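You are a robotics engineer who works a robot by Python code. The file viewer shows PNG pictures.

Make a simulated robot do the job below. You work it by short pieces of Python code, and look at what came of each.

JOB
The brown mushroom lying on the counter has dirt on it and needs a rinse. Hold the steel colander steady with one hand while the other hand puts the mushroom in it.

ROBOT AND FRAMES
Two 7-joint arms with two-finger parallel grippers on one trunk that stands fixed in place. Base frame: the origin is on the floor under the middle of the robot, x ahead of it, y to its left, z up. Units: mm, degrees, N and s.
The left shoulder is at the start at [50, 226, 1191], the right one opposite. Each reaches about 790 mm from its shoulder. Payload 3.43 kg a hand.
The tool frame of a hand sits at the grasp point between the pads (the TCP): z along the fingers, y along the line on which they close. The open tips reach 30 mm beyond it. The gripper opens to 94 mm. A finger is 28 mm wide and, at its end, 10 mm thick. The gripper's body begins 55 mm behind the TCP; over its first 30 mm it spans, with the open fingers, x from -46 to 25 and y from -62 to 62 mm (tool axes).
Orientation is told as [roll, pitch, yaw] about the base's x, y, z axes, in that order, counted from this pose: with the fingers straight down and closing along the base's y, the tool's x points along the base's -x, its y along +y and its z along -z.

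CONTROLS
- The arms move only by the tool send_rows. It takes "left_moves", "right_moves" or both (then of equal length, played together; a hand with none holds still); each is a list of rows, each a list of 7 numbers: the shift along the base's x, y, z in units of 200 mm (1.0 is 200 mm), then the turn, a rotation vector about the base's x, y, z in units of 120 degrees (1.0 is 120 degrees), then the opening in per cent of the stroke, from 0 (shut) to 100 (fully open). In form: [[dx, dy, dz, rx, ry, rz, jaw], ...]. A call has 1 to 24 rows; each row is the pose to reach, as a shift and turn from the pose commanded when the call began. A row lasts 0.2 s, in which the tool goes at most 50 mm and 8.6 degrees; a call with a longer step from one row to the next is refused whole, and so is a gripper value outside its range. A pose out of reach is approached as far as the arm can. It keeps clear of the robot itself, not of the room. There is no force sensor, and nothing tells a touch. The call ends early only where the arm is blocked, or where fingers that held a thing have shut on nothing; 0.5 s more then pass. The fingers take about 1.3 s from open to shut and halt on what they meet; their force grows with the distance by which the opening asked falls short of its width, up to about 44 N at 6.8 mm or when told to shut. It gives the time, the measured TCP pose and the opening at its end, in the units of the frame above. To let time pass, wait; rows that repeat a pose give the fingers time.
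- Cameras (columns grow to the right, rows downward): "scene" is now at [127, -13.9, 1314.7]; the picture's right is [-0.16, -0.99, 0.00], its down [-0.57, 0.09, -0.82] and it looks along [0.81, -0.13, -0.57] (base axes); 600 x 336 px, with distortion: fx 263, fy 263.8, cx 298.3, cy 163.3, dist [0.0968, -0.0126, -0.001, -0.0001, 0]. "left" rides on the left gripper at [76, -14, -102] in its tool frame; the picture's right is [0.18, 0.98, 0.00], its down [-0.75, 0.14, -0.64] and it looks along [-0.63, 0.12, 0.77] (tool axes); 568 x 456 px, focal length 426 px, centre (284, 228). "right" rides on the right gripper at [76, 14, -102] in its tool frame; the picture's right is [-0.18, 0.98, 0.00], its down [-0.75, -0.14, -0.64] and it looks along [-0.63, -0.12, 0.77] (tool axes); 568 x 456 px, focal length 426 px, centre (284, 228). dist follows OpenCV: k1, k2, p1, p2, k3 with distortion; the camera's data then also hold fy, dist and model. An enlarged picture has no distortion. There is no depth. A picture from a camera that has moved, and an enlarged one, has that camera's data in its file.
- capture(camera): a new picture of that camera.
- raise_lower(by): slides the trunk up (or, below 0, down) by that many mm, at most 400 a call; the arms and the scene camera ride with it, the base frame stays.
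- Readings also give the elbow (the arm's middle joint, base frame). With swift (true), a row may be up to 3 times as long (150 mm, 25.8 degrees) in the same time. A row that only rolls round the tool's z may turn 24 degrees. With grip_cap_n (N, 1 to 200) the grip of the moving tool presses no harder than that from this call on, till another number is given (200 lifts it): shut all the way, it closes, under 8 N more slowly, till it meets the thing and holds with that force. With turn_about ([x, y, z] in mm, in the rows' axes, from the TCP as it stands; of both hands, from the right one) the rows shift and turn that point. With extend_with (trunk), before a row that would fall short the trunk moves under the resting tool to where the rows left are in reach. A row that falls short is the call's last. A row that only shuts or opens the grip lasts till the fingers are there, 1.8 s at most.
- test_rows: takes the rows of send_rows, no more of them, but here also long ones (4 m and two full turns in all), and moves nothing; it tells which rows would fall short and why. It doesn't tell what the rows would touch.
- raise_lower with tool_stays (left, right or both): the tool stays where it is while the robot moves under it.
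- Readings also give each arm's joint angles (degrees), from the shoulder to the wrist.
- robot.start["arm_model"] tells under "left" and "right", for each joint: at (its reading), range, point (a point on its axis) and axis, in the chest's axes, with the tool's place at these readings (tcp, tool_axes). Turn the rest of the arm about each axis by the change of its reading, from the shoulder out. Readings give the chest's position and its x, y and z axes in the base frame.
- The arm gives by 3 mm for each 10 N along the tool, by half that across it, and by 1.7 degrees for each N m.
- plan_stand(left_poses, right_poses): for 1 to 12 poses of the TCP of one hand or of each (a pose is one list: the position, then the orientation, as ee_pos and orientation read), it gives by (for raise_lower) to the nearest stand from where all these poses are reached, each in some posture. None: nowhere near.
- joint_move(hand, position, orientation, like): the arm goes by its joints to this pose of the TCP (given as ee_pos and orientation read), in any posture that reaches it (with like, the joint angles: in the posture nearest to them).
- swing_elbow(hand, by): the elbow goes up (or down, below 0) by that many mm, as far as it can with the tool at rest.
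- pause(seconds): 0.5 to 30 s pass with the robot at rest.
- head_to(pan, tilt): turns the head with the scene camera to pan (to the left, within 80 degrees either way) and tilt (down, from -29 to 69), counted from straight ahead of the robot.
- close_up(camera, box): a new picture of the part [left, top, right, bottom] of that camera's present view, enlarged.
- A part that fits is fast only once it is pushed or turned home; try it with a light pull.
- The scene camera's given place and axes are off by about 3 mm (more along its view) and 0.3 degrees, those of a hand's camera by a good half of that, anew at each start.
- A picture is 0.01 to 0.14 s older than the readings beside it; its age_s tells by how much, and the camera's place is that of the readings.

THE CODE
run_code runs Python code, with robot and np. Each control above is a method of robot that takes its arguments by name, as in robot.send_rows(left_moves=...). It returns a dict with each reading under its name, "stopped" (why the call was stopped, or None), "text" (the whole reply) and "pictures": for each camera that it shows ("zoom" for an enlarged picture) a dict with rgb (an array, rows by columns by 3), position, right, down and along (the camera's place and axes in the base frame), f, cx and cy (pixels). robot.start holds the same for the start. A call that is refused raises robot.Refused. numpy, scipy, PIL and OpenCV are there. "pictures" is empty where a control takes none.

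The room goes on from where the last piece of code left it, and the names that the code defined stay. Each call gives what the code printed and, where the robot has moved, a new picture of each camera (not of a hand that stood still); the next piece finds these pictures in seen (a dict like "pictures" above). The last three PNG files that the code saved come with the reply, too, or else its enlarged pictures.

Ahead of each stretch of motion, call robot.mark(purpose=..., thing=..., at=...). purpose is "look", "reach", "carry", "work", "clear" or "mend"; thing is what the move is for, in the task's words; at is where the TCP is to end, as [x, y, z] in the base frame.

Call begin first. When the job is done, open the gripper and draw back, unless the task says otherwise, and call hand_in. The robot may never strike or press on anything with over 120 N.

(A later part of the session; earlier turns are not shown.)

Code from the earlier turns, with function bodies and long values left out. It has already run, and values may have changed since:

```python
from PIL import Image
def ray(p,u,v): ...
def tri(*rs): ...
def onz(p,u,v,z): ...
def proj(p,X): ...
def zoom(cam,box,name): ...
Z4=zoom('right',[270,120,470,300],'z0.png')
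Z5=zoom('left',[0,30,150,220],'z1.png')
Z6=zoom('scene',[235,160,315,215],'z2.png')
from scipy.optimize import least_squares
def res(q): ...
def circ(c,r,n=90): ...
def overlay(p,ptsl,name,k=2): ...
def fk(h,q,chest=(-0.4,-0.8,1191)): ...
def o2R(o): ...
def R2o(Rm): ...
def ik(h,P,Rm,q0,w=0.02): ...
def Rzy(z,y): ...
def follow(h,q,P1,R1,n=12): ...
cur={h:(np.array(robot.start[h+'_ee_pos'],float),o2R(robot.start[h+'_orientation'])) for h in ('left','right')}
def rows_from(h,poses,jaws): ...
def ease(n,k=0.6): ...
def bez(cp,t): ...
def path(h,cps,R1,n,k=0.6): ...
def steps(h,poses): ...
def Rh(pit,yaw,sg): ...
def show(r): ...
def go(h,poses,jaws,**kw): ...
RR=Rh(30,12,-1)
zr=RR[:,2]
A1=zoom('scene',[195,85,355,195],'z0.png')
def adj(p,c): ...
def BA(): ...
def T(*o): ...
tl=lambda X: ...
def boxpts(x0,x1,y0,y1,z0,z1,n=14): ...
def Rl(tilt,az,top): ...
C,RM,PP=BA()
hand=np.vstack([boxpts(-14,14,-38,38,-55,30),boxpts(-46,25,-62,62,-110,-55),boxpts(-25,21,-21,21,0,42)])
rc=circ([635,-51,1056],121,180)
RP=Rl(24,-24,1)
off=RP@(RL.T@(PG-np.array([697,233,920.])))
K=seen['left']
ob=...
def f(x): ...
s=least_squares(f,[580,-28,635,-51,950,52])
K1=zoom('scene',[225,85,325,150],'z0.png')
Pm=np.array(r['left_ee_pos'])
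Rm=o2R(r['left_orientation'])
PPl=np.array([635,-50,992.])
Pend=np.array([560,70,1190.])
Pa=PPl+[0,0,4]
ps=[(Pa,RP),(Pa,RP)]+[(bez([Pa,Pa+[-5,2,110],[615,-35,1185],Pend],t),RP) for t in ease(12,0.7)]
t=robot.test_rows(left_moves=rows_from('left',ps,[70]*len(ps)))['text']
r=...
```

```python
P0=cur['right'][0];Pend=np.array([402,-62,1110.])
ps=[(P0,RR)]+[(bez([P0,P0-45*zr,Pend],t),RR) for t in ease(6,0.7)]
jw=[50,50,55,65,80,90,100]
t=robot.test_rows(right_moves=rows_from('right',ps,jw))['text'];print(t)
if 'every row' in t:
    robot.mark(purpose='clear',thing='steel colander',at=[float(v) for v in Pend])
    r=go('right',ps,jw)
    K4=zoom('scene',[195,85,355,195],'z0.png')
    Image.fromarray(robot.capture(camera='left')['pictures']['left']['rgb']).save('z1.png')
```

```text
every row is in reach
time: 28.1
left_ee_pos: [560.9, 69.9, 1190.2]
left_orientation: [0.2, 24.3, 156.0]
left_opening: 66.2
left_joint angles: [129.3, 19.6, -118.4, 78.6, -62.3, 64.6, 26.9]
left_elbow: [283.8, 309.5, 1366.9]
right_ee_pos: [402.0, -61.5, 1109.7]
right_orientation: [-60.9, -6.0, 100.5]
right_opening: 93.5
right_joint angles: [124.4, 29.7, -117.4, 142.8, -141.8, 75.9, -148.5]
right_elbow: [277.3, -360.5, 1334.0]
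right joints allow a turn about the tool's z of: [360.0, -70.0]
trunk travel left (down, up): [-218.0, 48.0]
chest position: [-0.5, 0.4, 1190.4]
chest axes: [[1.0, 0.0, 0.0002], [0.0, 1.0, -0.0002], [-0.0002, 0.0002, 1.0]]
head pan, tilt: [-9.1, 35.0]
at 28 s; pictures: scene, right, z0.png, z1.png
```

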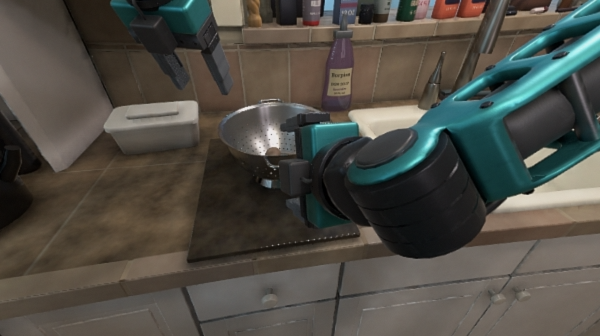

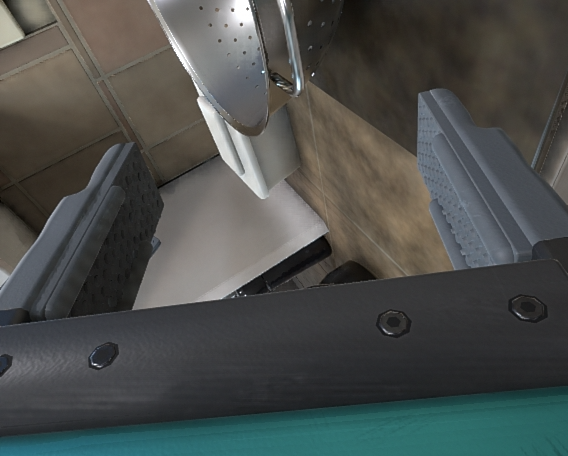

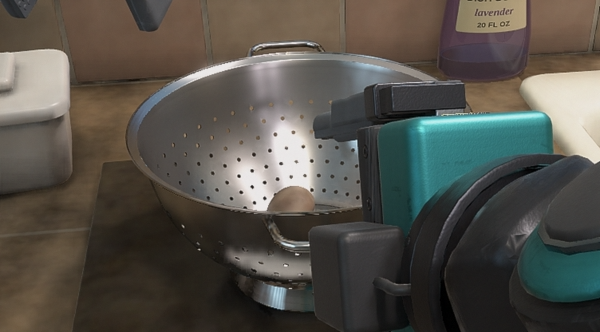

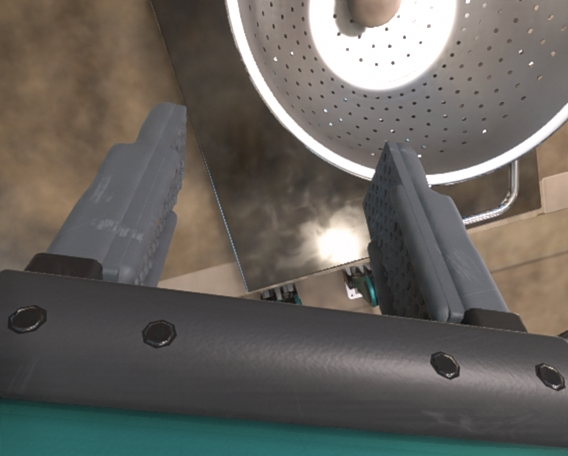

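Request:
hand_in()

```text
Handed in.
```

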